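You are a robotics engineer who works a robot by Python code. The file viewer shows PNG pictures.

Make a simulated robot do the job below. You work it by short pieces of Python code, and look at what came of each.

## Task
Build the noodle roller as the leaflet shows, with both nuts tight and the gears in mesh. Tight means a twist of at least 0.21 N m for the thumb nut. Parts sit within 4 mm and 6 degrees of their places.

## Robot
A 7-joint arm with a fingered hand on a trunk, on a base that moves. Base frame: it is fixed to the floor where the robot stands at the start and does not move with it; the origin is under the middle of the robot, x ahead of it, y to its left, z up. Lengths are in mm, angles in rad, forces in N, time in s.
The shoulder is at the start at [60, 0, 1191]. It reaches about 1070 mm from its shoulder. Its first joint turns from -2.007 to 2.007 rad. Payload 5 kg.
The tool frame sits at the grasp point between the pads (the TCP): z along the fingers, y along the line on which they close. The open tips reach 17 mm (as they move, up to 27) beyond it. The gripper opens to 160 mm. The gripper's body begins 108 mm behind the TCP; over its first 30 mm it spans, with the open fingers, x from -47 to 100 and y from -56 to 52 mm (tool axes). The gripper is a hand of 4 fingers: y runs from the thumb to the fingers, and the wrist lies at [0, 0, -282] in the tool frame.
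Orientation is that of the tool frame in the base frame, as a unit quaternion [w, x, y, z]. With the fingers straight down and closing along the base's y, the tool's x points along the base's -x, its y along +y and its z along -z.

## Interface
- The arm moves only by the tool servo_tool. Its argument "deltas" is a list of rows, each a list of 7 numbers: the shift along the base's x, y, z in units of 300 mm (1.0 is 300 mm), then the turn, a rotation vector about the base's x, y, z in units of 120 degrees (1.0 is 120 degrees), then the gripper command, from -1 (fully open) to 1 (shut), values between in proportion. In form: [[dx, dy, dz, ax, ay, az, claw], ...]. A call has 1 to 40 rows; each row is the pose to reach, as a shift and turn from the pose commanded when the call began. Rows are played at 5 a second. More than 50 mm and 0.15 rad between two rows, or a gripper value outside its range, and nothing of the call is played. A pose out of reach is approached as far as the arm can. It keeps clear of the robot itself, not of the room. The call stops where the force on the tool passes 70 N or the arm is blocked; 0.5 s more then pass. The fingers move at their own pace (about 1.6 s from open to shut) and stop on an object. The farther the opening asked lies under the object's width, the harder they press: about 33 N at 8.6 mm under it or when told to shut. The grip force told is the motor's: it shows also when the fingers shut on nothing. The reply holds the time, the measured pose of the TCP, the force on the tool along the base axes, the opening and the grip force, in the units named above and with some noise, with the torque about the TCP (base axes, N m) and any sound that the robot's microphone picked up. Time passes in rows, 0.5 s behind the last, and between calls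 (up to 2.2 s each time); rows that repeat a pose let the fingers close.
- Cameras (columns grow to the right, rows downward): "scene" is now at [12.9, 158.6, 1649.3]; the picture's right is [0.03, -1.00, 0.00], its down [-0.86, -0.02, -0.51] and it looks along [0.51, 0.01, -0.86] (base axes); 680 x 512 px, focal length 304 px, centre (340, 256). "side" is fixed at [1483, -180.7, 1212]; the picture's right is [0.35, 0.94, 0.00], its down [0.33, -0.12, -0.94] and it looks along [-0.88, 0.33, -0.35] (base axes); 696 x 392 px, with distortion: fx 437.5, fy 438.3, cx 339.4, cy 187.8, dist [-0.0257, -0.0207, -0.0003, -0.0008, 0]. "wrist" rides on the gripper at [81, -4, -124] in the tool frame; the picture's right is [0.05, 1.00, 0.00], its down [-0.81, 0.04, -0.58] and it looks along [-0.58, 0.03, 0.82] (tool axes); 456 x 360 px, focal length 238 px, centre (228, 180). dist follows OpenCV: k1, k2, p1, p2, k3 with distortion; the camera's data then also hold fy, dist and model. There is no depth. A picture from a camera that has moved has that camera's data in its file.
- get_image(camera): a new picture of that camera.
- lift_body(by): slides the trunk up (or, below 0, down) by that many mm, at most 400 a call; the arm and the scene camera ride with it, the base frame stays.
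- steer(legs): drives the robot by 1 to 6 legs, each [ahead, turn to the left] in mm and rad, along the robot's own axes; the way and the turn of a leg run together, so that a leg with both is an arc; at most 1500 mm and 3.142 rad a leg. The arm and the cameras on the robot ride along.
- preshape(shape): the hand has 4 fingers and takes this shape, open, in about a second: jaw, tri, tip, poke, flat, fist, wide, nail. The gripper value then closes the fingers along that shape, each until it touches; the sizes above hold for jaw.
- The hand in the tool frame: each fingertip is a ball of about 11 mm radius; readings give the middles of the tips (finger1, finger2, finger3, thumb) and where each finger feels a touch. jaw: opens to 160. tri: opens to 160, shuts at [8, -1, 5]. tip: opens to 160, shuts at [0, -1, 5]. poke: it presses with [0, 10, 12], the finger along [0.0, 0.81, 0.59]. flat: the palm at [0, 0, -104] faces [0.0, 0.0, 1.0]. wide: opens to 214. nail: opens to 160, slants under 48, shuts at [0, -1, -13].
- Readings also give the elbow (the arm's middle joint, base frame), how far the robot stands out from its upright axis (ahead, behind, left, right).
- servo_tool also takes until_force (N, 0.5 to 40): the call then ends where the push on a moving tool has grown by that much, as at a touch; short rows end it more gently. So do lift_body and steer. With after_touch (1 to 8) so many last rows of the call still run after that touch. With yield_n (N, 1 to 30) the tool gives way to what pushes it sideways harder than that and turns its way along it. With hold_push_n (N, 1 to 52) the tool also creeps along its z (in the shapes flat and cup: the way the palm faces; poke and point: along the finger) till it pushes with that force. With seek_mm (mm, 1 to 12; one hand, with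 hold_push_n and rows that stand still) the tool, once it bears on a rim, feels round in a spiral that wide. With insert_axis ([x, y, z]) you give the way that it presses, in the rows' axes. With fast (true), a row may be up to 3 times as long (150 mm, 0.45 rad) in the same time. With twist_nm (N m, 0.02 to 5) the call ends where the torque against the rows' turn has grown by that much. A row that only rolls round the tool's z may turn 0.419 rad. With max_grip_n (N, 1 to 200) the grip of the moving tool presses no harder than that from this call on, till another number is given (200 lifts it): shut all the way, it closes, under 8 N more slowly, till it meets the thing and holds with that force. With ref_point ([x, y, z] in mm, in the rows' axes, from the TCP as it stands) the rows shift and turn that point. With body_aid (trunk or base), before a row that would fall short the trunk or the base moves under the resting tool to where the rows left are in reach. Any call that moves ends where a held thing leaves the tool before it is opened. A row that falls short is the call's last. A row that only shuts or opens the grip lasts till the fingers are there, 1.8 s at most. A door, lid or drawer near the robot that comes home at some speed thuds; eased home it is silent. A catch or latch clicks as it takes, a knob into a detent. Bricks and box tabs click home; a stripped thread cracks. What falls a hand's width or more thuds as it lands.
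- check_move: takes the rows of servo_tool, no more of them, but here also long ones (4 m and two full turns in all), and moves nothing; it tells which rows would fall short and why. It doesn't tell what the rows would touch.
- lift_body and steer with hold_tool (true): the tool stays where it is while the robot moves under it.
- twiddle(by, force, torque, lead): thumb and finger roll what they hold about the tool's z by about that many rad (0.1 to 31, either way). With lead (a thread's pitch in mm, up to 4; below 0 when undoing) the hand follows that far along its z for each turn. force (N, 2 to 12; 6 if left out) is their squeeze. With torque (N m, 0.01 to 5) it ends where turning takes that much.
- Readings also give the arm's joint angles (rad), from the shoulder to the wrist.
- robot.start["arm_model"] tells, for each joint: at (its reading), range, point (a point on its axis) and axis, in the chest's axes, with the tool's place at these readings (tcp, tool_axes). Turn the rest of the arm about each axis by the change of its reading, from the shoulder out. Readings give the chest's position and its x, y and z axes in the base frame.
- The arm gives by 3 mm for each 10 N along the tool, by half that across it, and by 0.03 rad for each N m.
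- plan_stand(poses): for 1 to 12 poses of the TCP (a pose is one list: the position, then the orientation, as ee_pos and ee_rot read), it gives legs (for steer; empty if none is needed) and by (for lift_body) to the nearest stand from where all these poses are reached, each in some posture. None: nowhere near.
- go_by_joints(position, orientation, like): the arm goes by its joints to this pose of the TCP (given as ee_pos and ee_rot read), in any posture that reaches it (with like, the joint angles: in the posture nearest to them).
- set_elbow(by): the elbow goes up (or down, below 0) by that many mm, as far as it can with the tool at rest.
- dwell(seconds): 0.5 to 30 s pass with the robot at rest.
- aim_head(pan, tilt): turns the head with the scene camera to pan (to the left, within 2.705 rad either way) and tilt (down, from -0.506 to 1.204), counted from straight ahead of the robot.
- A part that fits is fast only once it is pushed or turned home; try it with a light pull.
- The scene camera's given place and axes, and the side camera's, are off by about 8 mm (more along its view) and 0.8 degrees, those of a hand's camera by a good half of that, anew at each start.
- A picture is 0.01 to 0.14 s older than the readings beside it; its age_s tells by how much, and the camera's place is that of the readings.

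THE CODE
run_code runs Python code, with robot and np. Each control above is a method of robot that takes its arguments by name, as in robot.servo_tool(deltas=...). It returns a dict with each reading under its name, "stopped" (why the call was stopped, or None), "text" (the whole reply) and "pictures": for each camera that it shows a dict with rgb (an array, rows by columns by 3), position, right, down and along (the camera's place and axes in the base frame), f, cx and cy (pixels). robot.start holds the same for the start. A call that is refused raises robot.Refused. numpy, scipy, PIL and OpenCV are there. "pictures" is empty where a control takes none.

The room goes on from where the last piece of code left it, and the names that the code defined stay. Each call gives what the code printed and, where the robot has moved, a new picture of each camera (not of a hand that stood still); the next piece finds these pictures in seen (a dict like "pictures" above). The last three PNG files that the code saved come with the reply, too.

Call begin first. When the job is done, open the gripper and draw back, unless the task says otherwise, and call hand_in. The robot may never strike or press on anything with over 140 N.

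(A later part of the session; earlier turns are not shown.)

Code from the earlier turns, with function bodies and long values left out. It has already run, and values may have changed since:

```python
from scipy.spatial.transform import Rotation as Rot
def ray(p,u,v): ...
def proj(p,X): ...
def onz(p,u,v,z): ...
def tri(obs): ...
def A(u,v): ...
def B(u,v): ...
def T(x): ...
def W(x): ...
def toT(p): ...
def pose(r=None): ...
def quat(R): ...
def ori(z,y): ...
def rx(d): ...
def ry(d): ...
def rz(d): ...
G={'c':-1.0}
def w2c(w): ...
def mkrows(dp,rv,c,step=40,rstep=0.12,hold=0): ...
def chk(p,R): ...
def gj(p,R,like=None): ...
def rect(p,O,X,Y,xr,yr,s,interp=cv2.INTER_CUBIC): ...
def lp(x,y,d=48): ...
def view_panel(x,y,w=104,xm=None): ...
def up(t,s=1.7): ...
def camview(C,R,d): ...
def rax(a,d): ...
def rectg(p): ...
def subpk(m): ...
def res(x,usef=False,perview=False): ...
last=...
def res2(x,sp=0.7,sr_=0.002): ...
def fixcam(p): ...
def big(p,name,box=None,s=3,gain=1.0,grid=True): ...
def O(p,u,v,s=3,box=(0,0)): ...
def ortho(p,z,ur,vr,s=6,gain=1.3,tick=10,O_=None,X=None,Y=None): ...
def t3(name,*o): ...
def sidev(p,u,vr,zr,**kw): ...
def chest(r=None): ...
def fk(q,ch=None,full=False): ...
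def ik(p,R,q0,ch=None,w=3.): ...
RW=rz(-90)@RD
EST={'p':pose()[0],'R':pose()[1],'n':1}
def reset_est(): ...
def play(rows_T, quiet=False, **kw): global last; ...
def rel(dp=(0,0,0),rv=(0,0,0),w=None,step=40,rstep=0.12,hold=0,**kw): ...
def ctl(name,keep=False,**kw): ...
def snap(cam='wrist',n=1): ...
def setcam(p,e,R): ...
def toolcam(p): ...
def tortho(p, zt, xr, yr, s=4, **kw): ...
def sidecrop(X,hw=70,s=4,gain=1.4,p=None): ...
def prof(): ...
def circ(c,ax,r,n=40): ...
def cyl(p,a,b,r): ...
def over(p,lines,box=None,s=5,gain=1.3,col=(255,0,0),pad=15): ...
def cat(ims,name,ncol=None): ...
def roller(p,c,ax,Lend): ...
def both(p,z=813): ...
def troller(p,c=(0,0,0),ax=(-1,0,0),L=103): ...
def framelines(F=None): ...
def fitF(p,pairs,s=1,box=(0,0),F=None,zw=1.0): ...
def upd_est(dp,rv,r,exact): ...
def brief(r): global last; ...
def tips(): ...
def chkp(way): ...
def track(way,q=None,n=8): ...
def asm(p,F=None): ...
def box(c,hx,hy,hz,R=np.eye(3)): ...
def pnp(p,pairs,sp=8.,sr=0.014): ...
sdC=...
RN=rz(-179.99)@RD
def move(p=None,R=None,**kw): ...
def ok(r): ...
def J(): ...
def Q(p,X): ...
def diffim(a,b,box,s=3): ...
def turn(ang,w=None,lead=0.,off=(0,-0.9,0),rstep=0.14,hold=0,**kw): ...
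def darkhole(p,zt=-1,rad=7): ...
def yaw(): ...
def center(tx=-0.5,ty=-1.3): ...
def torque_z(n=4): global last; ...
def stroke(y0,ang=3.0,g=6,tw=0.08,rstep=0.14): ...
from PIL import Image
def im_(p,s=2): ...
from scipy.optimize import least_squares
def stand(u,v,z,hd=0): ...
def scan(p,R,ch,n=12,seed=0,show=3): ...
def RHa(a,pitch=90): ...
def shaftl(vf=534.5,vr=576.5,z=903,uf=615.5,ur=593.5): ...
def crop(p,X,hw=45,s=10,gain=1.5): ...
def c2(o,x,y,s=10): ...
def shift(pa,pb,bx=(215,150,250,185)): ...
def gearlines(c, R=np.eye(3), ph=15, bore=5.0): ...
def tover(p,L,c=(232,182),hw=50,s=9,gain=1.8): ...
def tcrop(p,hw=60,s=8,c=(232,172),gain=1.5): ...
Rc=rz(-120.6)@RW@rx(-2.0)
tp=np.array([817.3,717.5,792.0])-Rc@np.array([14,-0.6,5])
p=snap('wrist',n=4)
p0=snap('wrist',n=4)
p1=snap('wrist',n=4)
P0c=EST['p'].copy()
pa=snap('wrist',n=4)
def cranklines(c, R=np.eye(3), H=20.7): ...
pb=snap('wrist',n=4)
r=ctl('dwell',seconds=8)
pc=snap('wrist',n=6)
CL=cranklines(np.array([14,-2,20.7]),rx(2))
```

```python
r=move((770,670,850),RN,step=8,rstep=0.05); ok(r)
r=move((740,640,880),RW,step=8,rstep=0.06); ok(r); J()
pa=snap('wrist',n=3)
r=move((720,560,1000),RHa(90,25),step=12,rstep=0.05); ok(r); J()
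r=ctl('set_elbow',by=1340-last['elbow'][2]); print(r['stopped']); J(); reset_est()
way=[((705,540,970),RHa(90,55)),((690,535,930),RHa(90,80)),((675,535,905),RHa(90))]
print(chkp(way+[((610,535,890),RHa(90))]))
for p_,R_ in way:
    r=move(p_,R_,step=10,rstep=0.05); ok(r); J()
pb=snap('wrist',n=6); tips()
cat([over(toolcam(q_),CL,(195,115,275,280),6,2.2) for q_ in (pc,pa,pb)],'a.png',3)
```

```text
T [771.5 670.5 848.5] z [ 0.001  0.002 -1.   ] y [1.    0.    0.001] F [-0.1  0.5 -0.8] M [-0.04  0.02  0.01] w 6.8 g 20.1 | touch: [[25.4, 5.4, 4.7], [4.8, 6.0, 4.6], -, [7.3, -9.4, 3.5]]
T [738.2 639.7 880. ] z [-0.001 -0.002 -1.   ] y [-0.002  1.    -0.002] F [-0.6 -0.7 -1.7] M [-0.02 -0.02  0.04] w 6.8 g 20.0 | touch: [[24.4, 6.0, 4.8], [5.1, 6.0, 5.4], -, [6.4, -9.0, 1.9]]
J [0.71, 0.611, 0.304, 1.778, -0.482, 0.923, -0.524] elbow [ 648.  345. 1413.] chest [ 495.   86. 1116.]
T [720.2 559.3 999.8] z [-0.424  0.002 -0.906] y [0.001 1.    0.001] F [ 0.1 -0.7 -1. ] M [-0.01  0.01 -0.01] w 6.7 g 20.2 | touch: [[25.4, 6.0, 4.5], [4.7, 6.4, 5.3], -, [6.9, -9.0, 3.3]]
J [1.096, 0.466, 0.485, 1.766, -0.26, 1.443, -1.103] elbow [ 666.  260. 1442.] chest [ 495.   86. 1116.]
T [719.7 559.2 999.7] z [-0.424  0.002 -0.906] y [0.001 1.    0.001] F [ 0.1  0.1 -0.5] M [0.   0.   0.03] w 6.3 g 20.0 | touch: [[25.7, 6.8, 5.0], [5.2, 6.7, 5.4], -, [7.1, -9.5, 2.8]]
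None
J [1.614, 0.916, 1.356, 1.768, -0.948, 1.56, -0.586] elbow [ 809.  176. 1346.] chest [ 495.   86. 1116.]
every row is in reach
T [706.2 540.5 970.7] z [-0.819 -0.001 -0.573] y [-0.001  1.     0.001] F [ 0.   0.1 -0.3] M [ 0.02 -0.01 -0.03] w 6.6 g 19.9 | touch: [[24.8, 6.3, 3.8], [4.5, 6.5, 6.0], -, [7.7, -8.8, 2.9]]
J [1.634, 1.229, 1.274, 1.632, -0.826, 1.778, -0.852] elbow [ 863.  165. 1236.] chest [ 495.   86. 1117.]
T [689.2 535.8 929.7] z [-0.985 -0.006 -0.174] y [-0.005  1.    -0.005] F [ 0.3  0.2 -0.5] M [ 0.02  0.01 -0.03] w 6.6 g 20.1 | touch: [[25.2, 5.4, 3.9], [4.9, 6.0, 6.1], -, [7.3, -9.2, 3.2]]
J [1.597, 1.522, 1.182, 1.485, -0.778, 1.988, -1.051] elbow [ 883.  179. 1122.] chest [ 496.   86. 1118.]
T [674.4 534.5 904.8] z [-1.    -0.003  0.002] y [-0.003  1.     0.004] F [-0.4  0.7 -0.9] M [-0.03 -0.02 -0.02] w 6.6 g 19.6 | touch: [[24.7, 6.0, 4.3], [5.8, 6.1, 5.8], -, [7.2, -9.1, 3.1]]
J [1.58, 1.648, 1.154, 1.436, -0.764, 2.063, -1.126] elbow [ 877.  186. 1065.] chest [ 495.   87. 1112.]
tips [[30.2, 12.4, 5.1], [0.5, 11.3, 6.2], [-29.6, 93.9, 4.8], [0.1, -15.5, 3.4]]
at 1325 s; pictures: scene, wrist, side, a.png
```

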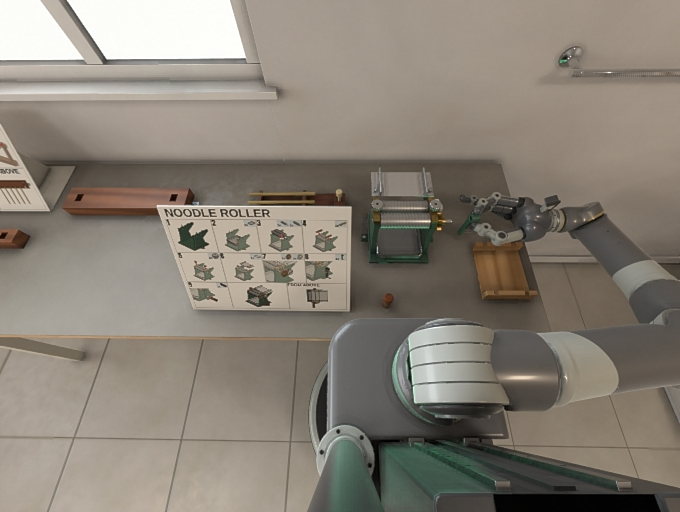

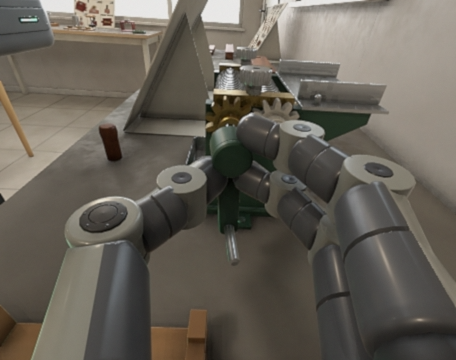

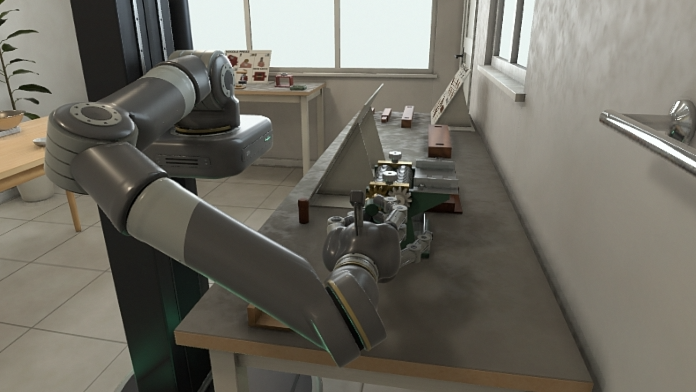

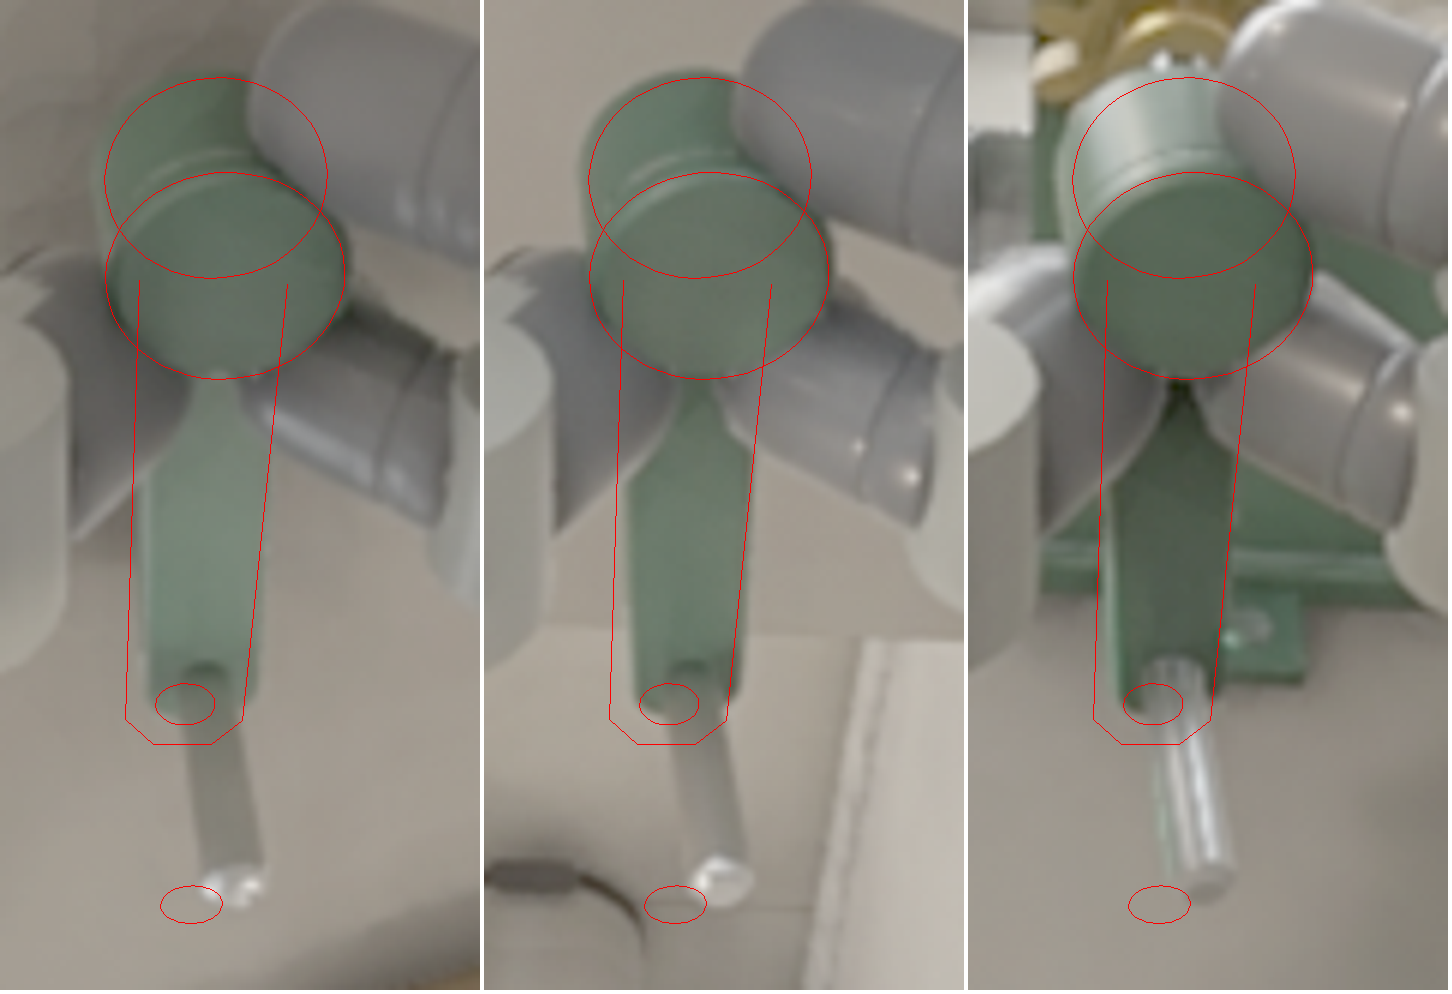

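```python
def px(x,y,o=(195,115),s=6): return np.array([o[0]+x/s-0.5,o[1]+y/s-0.5])
tc=toolcam(pb)
def crank_feats(c,R,H=20.7,Lp=37.0,D=75.0):
    t=np.linspace(0,2*np.pi,181)
    P=lambda X:np.array(proj(tc,np.atleast_2d(X)@R.T+c)).reshape(-1,2) 
    base=P(np.c_[12*np.cos(t),12*np.sin(t),np.full(181,-0.5)])
    pbase=P(np.c_[-D+4*np.cos(t),4*np.sin(t),np.full(181,-6)])
    return np.r_[P([0,0,-H])[0],base[:,1].min(),base[:,0].min(),P([-D,0,-6])[0][0],pbase[:,1].min(),P([-D,0,-Lp])[0]]
def obsv(top,btop,bleft,pbx,pbtop,ptop):
    return np.r_[px(*top),px(0,btop)[1],px(bleft,0)[0],px(pbx,0)[0],px(0,pbtop)[1],px(*ptop)]
o0=obsv((226,275),76,103,178,682,(180,905))
o1=obsv((222,277),68,90,205,657,(238,882))
def mk(x): return x[:3], Rot.from_euler('xyz',x[3:6],degrees=True).as_matrix()
def f0(x): return np.r_[crank_feats(*mk(x),Lp=x[6],D=x[7])-o0,(x[2]-20.9)*3,(x[3]-2.1)*2,x[4]*3,(x[7]-75)*0.5]
s0_=least_squares(f0,[14,-2,20.7,2,0,0,37,75]); print(s0_.x.round(2),s0_.fun.round(2))
bias=s0_.fun[:8]
def f1(x,o): return np.r_[crank_feats(*mk(x),Lp=s0_.x[6],D=s0_.x[7])-o-bias,(x[2]-21.2)*0.6]
s1_=least_squares(f1,s0_.x[:6],args=(o1,)); print(s1_.x.round(2),s1_.fun.round(2))
print(np.sqrt(np.diag(np.linalg.inv(s1_.jac.T@s1_.jac)))*0.35)
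cC,RC=mk(s1_.x)
CL=cranklines(cC,RC)
cat([over(tc,CL,(200,115,265,185),13,2.0),over(tc,CL,(200,205,265,275),13,2.0)],'a.png',2)
```

```text
[14.72 -2.41 20.9   2.08 -0.01  0.94 37.3  75.09] [-0.19  0.19 -0.18  0.21 -0.26 -0.02  0.23 -0.01  0.   -0.03 -0.03  0.04]
[15.58 -4.21 20.82  6.69  3.   -3.1 ] [ 0.51 -0.28  0.34 -0.55  0.49  0.26 -0.44 -0.33 -0.23]
[0.331 0.187 0.488 0.556 0.309 0.203]
at 1325 s; pictures: a.png
```

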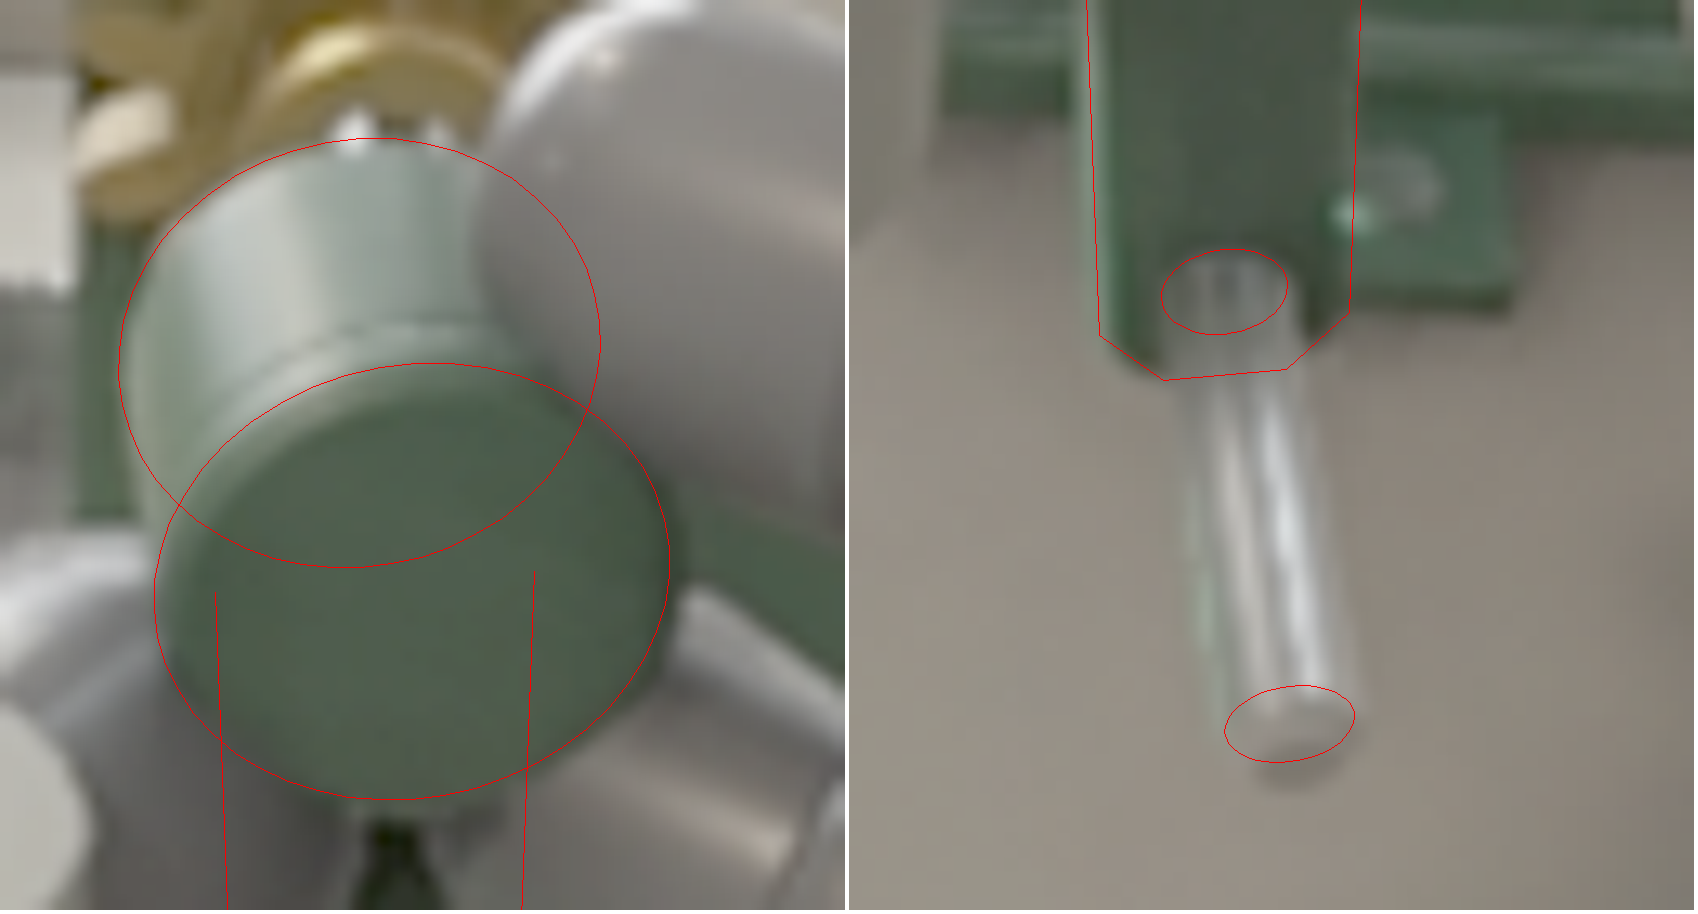

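```python
Rk=RHa(90)@RC.T
TF2=np.array([610.5,534.0,903.5])
def tcp_for(m,R=Rk): return np.array(m,float)-R@cC
print(chkp([(tcp_for(TF2+[30,28,-10]),Rk),(tcp_for(TF2+[12,28,-10]),Rk),(tcp_for(TF2+[-20,0,0]),Rk)]))
r=move(tcp_for(TF2+[35,28,-8]),Rk,step=8,rstep=0.04); ok(r)
r=move(tcp_for(TF2+[12,28,-10]),Rk,step=6,until_force=4,hold=2); ok(r); J()
pK1=snap('wrist',n=6); t1_=EST['R'].T@(TF2-EST['p']); E1=EST['p'].copy()
r=rel((0,40,0),step=8,until_force=4,hold=2); ok(r)
pK2=snap('wrist',n=6); t2_=EST['R'].T@(TF2-EST['p'])
r=rel((0,-40,0),step=8,until_force=4,hold=2); ok(r)
pK3=snap('wrist',n=6)
print(t1_,t2_)
def tv(p,t): 
    x0=5*round(t[0]/5); y0=5*round(t[1]/5)
    return tortho(p,t[2],(x0-15,x0+15),(y0-15,y0+15),s=20,tick=5,gain=1.8)
cat([tv(pK1,t1_),tv(pK2,t2_),tv(pK3,t1_)],'a.png',3)
cat([over(tc|{'rgb':pK3['rgb']},CL,(170,100,275,280),7,2.0)],'b.png',1)
```

```text
every row is in reach
T [668.2 562.6 882.5] z [-0.992  0.117 -0.052] y [ 0.12   0.991 -0.055] F [ 0.2 -0.2 -1.8] M [ 0.05 -0.01 -0.01] w 6.6 g 19.8 | touch: [[25.3, 5.5, 3.6], [4.8, 6.6, 5.9], -, [7.1, -8.4, 3.7]]
T [644.  562.6 877.4] z [-0.992  0.117 -0.053] y [ 0.12   0.991 -0.055] Fm [-0.2  0.3 -1.2] M [0.   0.   0.01] w 6.6 g 20.5 | touch: [[24.7, 5.4, 3.6], [5.1, 5.9, 5.5], -, [7.3, -8.8, 3.1]]
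J [1.597, 1.649, 1.126, 1.534, -0.616, 1.754, -0.93] elbow [ 880.  175. 1066.] chest [ 495.   87. 1112.]
T [644.2 602.2 878.9] z [-0.991  0.12  -0.052] y [ 0.123  0.991 -0.055] Fm [-0.1  0.5 -1. ] M [-0.01 -0.02 -0.01] w 6.6 g 19.6 | touch: [[25.8, 6.3, 4.1], [4.8, 6.1, 6.1], -, [6.6, -9.0, 3.2]]
T [644.  562.1 878.7] z [-0.992  0.115 -0.054] y [ 0.118  0.991 -0.056] Fm [-0.1 -0.2 -0.7] M [-0.03 -0.03 -0.02] w 6.6 g 20.0 | touch: [[25.2, 5.6, 3.6], [5.0, 5.6, 5.7], -, [7.4, -9.7, 3.0]]
[ 24.708 -33.915  28.86 ] [ 22.221 -73.477  24.158]
at 1332 s; pictures: scene, wrist, side, a.png, b.png
```

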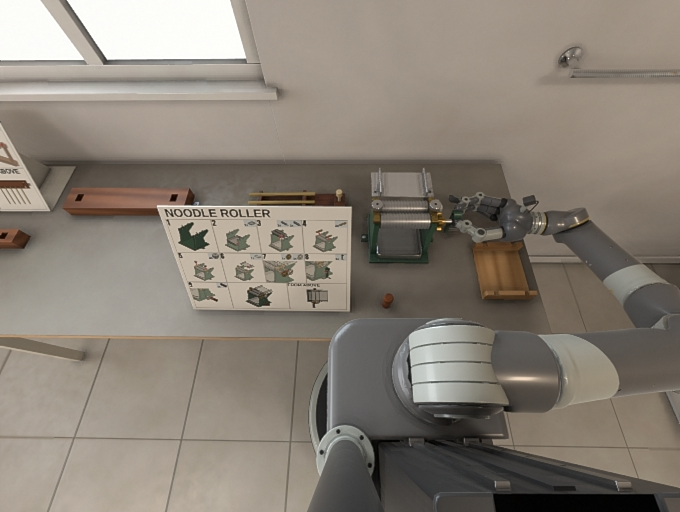

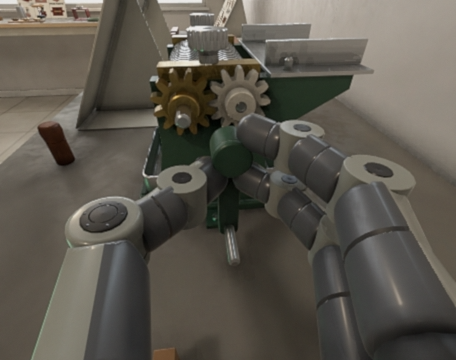

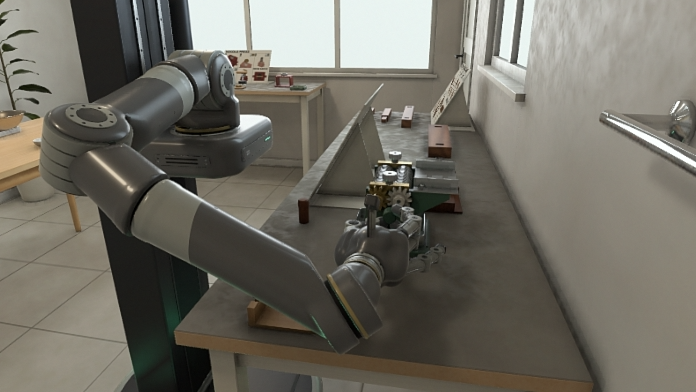

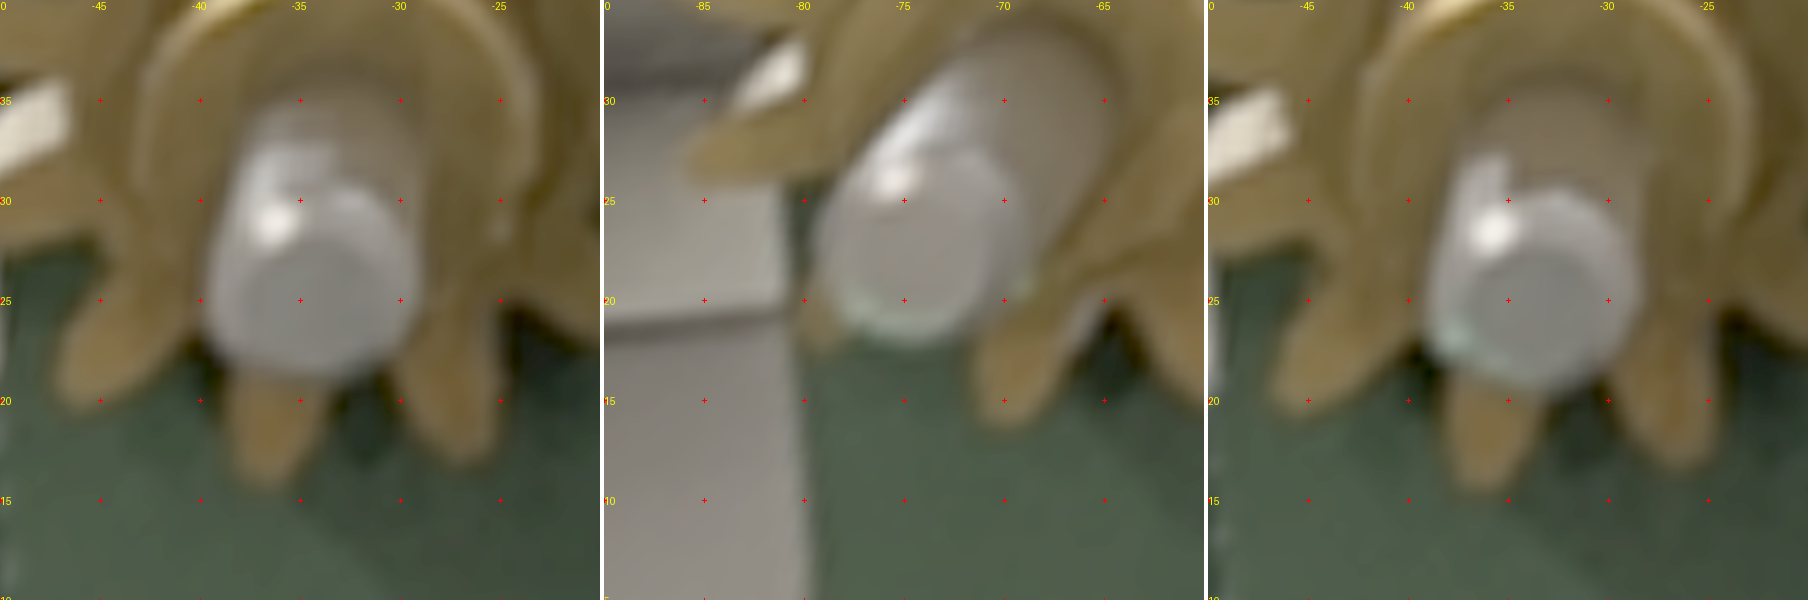

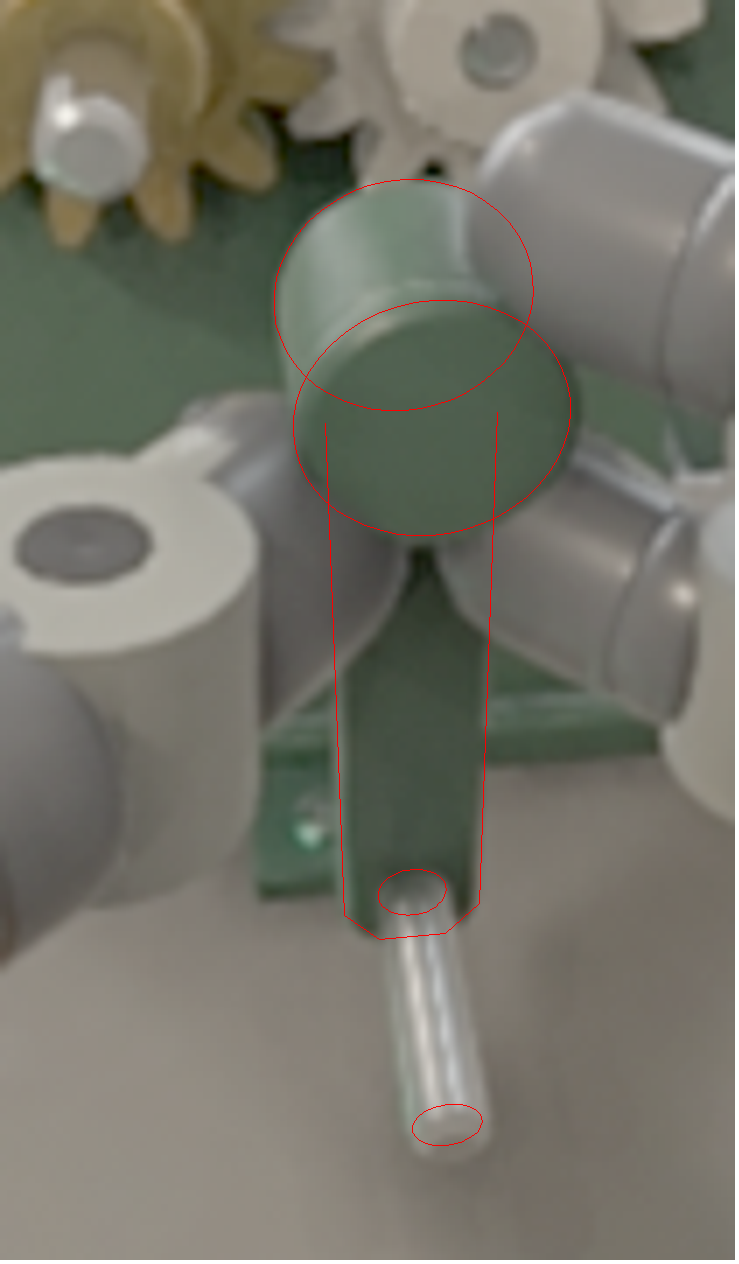

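```python
d=EST['R']@(np.array([24.95,-33.6,27.8])-cC); print(d)
r=rel((0,d[1],d[2]),step=6,hold=2,until_force=4); ok(r)
u0=EST['p'][0]
r=rel((-20,0,0),step=0.8,until_force=4)
print(u0-EST['p'][0], r['stopped'])
r=rel(hold=5)
p=snap('wrist',n=4)
cat([over(tc|{'rgb':p['rgb']},CL,(180,90,285,280),6,2.0)],'b.png',1)
```

```text
[-10.868 -27.757  10.586]
T [644.7 533.8 888.7] z [-0.992  0.117 -0.052] y [ 0.12   0.991 -0.052] Fm [ 0.  -0.  -1.2] M [ 0.01 -0.01  0.  ] w 6.6 g 19.9 | touch: [[24.7, 6.9, 4.1], [5.1, 6.6, 5.9], -, [6.8, -7.7, 3.5]]
T [624.5 533.9 889.2] z [-0.992  0.115 -0.053] y [ 0.118  0.992 -0.054] F [ 0.3 -1.1 -0.2] M [0.04 0.   0.01] w 7.3 g 20.0 | touch: [[24.7, 7.0, 4.3], [4.9, 6.7, 5.8], -, [6.5, -7.4, 3.2]]
19.969133668298127 None
T [624.4 533.9 889.2] z [-0.992  0.116 -0.051] y [ 0.119  0.991 -0.054] Fm [ 1.2 -1.1  0.4] M [ 0.04 -0.    0.05] w 7.3 g 20.0 | touch: [[24.7, 8.0, 3.6], [5.4, 6.5, 6.7], -, [7.0, -7.4, 3.0]]
at 1340 s; pictures: scene, wrist, side, b.png
```

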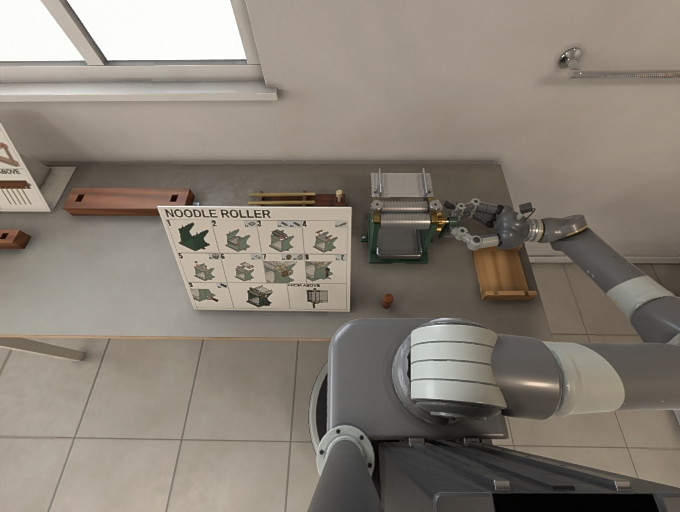

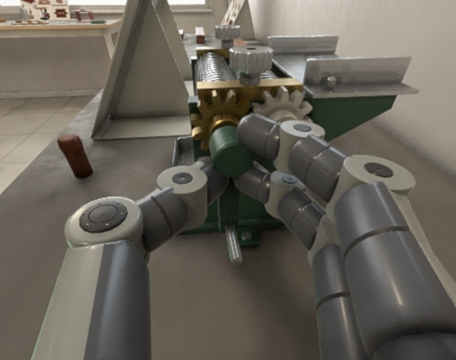

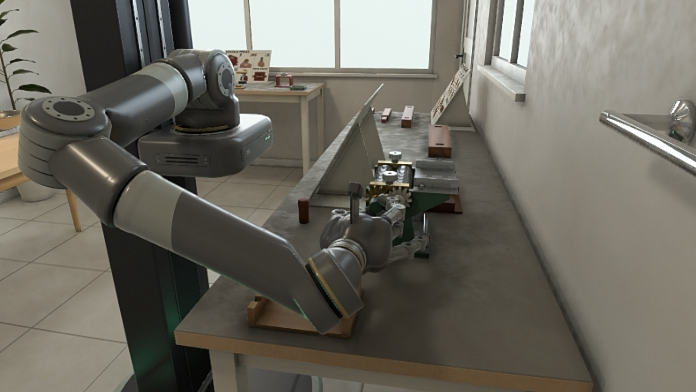

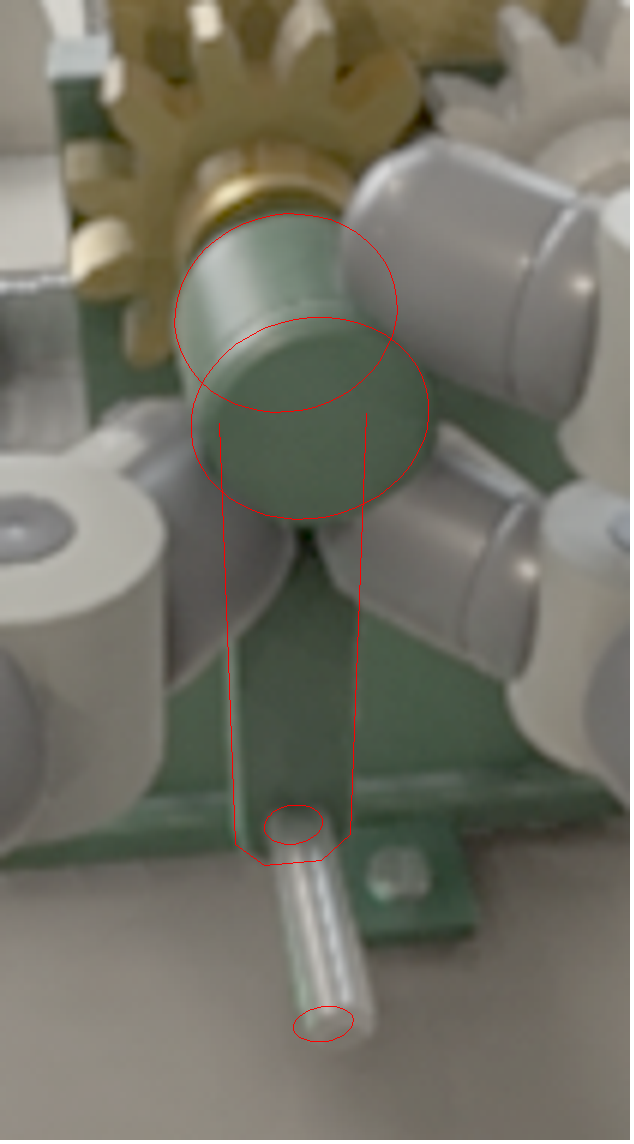

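```python
r=rel((-14,0,0.1),step=0.7,until_force=9)
print(u0-EST['p'][0], r['stopped'])
r=rel(hold=4)
p=snap('wrist',n=4)
cat([over(tc|{'rgb':p['rgb']},CL,(180,90,285,280),6,2.0)],'b.png',1)
```

```text
T [614.8 535.4 888. ] z [-0.991  0.124 -0.054] y [ 0.127  0.991 -0.053] F [ 2.9 -3.3 -0.3] M [ 0.04 -0.05 -0.02] w 6.1 g 20.7 | touch: [[24.9, 6.2, 4.2], [2.7, 6.1, 9.2], -, [6.2, -9.6, 3.7]] / heard: snap / stopped in row 21: force
29.514898767602745 stopped in row 21: the force on the tool changed by as much as was asked; the commanded pose now lies on the row's line, as far along as the tool got
T [614.8 535.4 888. ] z [-0.991  0.123 -0.054] y [ 0.125  0.991 -0.052] Fm [ 2.2 -3.  -0.8] M [ 0.09 -0.04  0.  ] w 6.1 g 19.7 | touch: [[24.9, 6.0, 3.7], [3.3, 5.6, 9.3], -, [6.4, -8.4, 3.6]]
at 1347 s; pictures: scene, wrist, side, b.png
```

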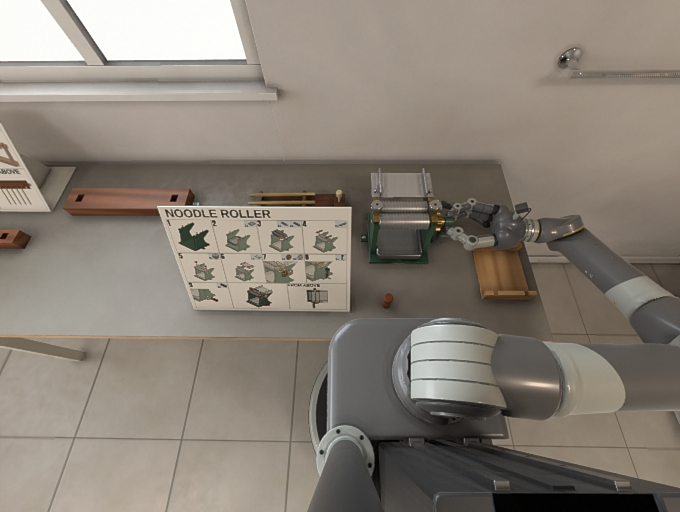

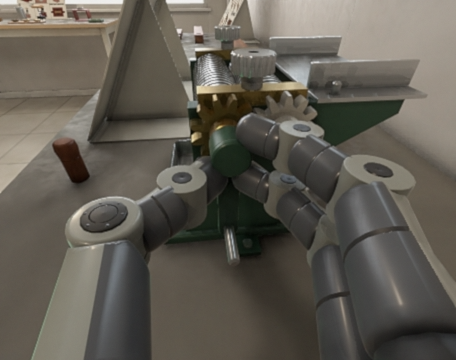

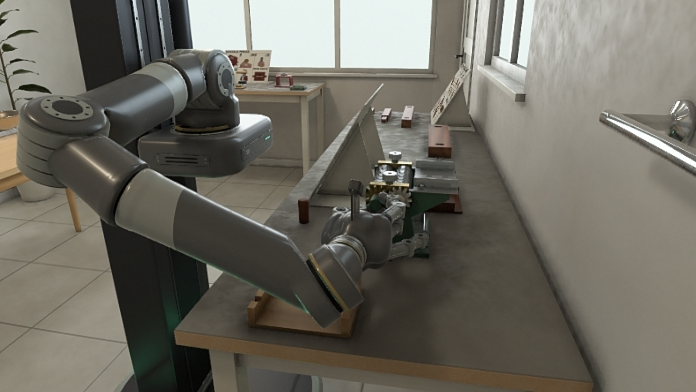

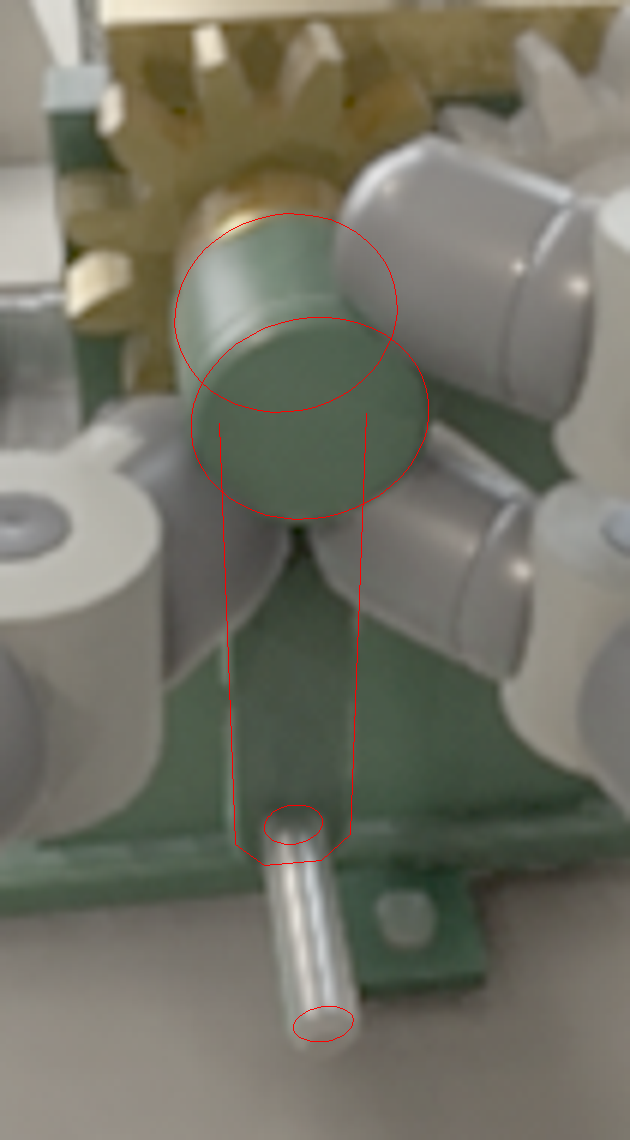

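```python
r=rel((0.5,-0.3,0),hold=1)
r=rel(w=16,hold=3)
r=rel(w=32,hold=3)
r=rel((45,0,8),step=6,until_force=4); ok(r)
r=move((675,545,905),RHa(90,75),w=80,step=10,hold=2); ok(r); J()
pP1=snap('wrist',n=6)
r=move((690,560,870),RHa(90,55),step=10,hold=2); ok(r); J()
pP2=snap('wrist',n=6)
r=move((690,520,870),RHa(60,55),step=10,hold=2); ok(r); J()
pP3=snap('wrist',n=6)
ims=[];OP=[]
for q_ in (pP1,pP2,pP3):
    a,o=crop(q_,(615,534,828),hw=30,s=10,gain=2); ims.append(a); OP.append(o)
print(OP); cat(ims,'a.png',3)
cat([sidev(pP1,598,(480,620),(800,945),s=7)],'b.png',1)
```

```text
T [614.8 535.4 888. ] z [-0.991  0.123 -0.054] y [ 0.125  0.991 -0.052] F [ 2.7 -4.   0.2] M [ 0.07 -0.03 -0.04] w 6.1 g 20.1 | touch: [[25.4, 6.7, 4.2], [3.4, 5.1, 9.0], -, [6.1, -8.3, 4.0]]
T [615.1 535.7 888. ] z [-0.991  0.122 -0.053] y [ 0.124  0.991 -0.053] Fm [ 0.6 -0.8 -0.3] M [-0.02 -0.    0.03] w 15.0 g 0.1 | 
T [615.1 535.7 887.9] z [-0.991  0.122 -0.053] y [ 0.124  0.991 -0.053] Fm [-0.1 -0.  -0.1] M [ 0.    0.01 -0.02] w 30.0 g 0.1 | 
T [660.3 533.3 897.2] z [-0.993  0.11  -0.054] y [ 0.112  0.992 -0.053] F [-0.2  0.8 -0.1] M [-0.04  0.    0.02] w 30.0 g 0.1 | 
T [674.3 544.2 905.7] z [-0.967 -0.002 -0.253] y [-0.002  1.    -0.001] Fm [-0.1 -0.2  0.1] M [-0.02  0.02  0.  ] w 79.0 g 0.0 | 
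J [1.578, 1.478, 1.161, 1.532, -0.742, 1.866, -1.002] elbow [ 880.  185. 1128.] chest [ 495.   86. 1108.]
T [690.3 560.5 870. ] z [-0.818 -0.003 -0.576] y [-0.004  1.     0.001] Fm [-0.1  0.2 -0.8] M [-0.01  0.02  0.02] w 79.1 g 0.1 | 
J [1.538, 1.328, 1.14, 1.604, -0.81, 1.621, -0.857] elbow [ 871.  199. 1187.] chest [ 495.   86. 1108.]
T [689.6 520.2 870.3] z [-0.819 -0.001 -0.574] y [-0.29   0.864  0.412] Fm [ 0.4 -0.4  0. ] M [-0.01 -0.03  0.01] w 79.1 g 0.1 | 
J [1.667, 1.379, 1.225, 1.709, -0.92, 1.644, -1.328] elbow [ 877.  150. 1168.] chest [ 495.   87. 1106.]
[(188, 154), (173, 86), (220, 97)]
at 1357 s; pictures: scene, wrist, side, a.png, b.png
```

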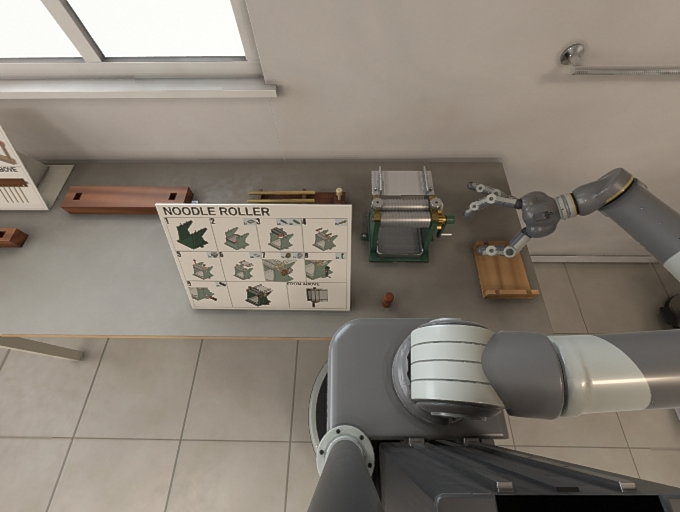

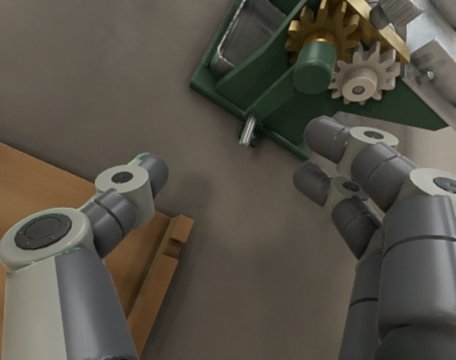

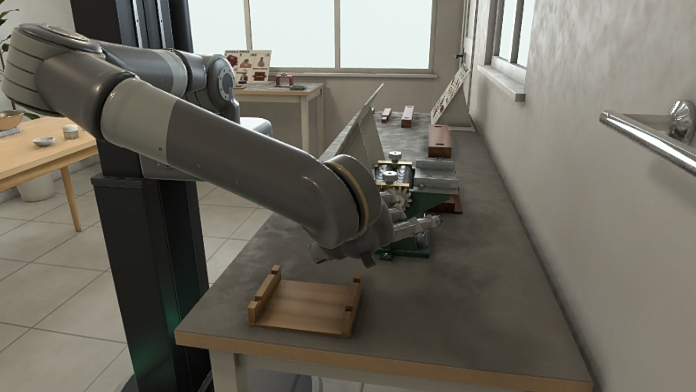

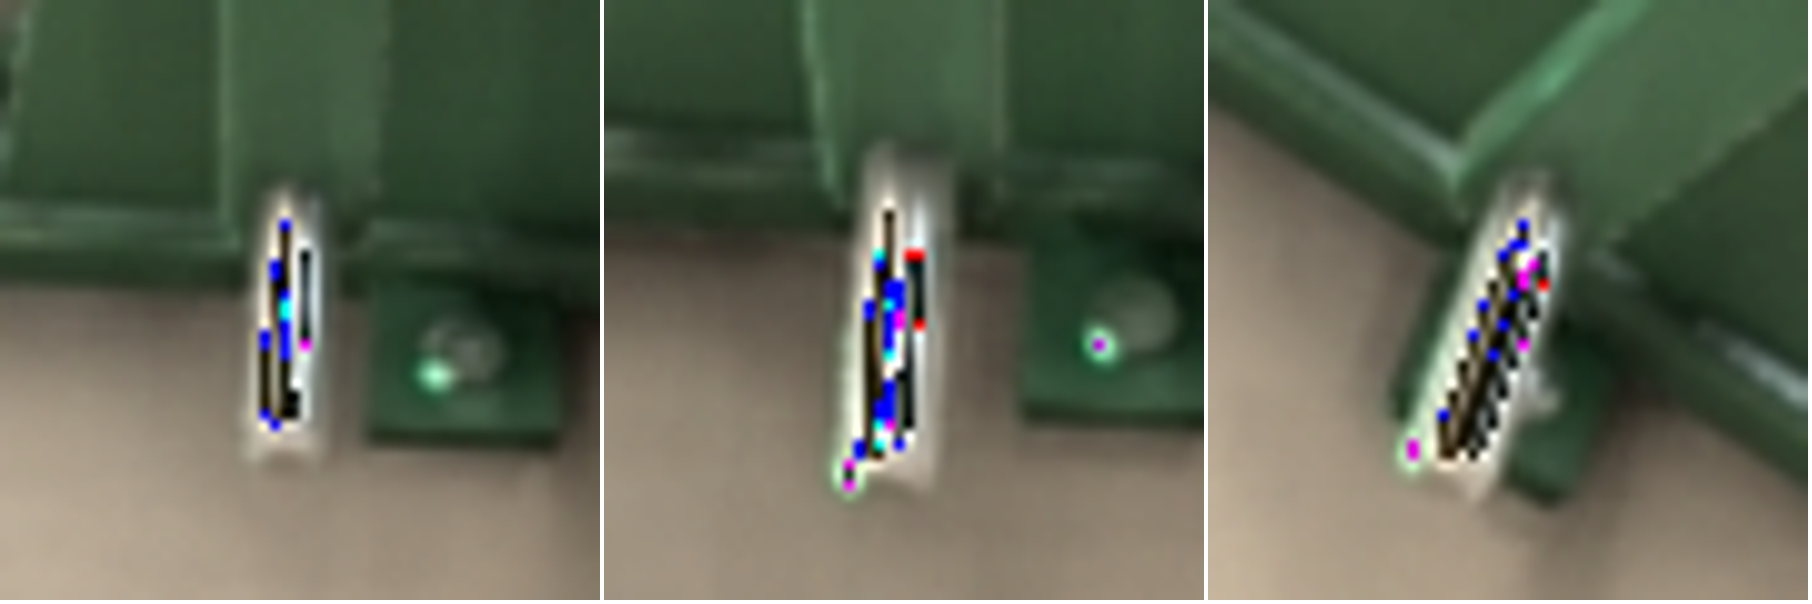

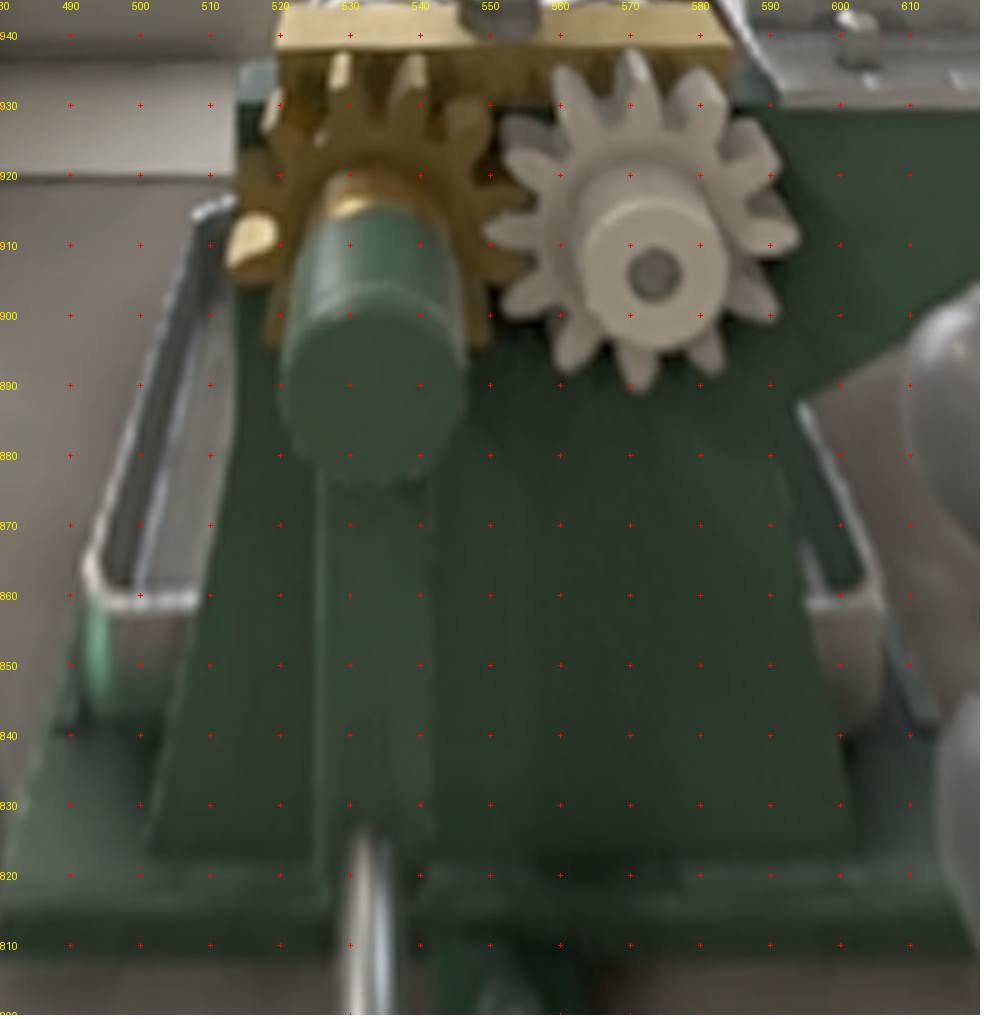

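```python
def crop(p,X,hw=45,s=10,gain=1.5):
    u,v=proj(p,np.array(X,float)).ravel()[:2]
    x0=int(round(u-hw)); y0=int(round(v-hw))
    im=Image.fromarray(np.clip(p['rgb'].astype(float)*gain,0,255).astype(np.uint8)).crop((x0,y0,x0+2*hw,y0+2*hw)).resize((2*hw*s,2*hw*s),Image.BICUBIC)
    return im,(x0,y0)
def pinlines(v=533.7,z=827.5,u0=600,u1=631):
    t=np.linspace(0,2*np.pi,25)
    return [np.c_[np.full(25,u),v+rr*np.cos(t),z+rr*np.sin(t)] for u,rr in ((u0,4),(u1-1,4),(u1,3))]
cat([over(q_,pinlines(),(o[0],o[1],o[0]+60,o[1]+60),10,1.2) for q_,o in zip((pP1,pP2,pP3),OP)],'a.png',3)
r=move((720,520,980),RHa(60,35),w=40,step=25); ok(r); J()
pd=snap('side')
print('dining leg',onz(sdC,78,231,0),'top',onz(sdC,95,130,750),onz(sdC,0,182,750))
cat([sidecrop((610,545,860),45,10)],'b.png',1)
ps=snap('scene'); cat([crop(ps,(451,355,805),hw=20,s=16)[0], crop(pP1,(451,355,805),hw=35,s=9)[0]],'c.png',2)
```

```text
T [718.1 520.4 979.6] z [-0.577  0.004 -0.817] y [-0.405  0.867  0.29 ] F [-0.4 -0.3  0.1] M [0.01 0.03 0.01] w 37.7 g 0.0 | 
J [1.731, 1.061, 1.407, 1.799, -0.963, 1.648, -1.183] elbow [ 835.  135. 1289.] chest [ 494.   86. 1107.]
dining leg [ -808.467 -1548.116     0.   ] top [ -504.117 -1000.022   750.   ] [ 253.156 -764.659  750.   ]
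at 1358 s; pictures: scene, wrist, side, a.png, b.png, c.png
```

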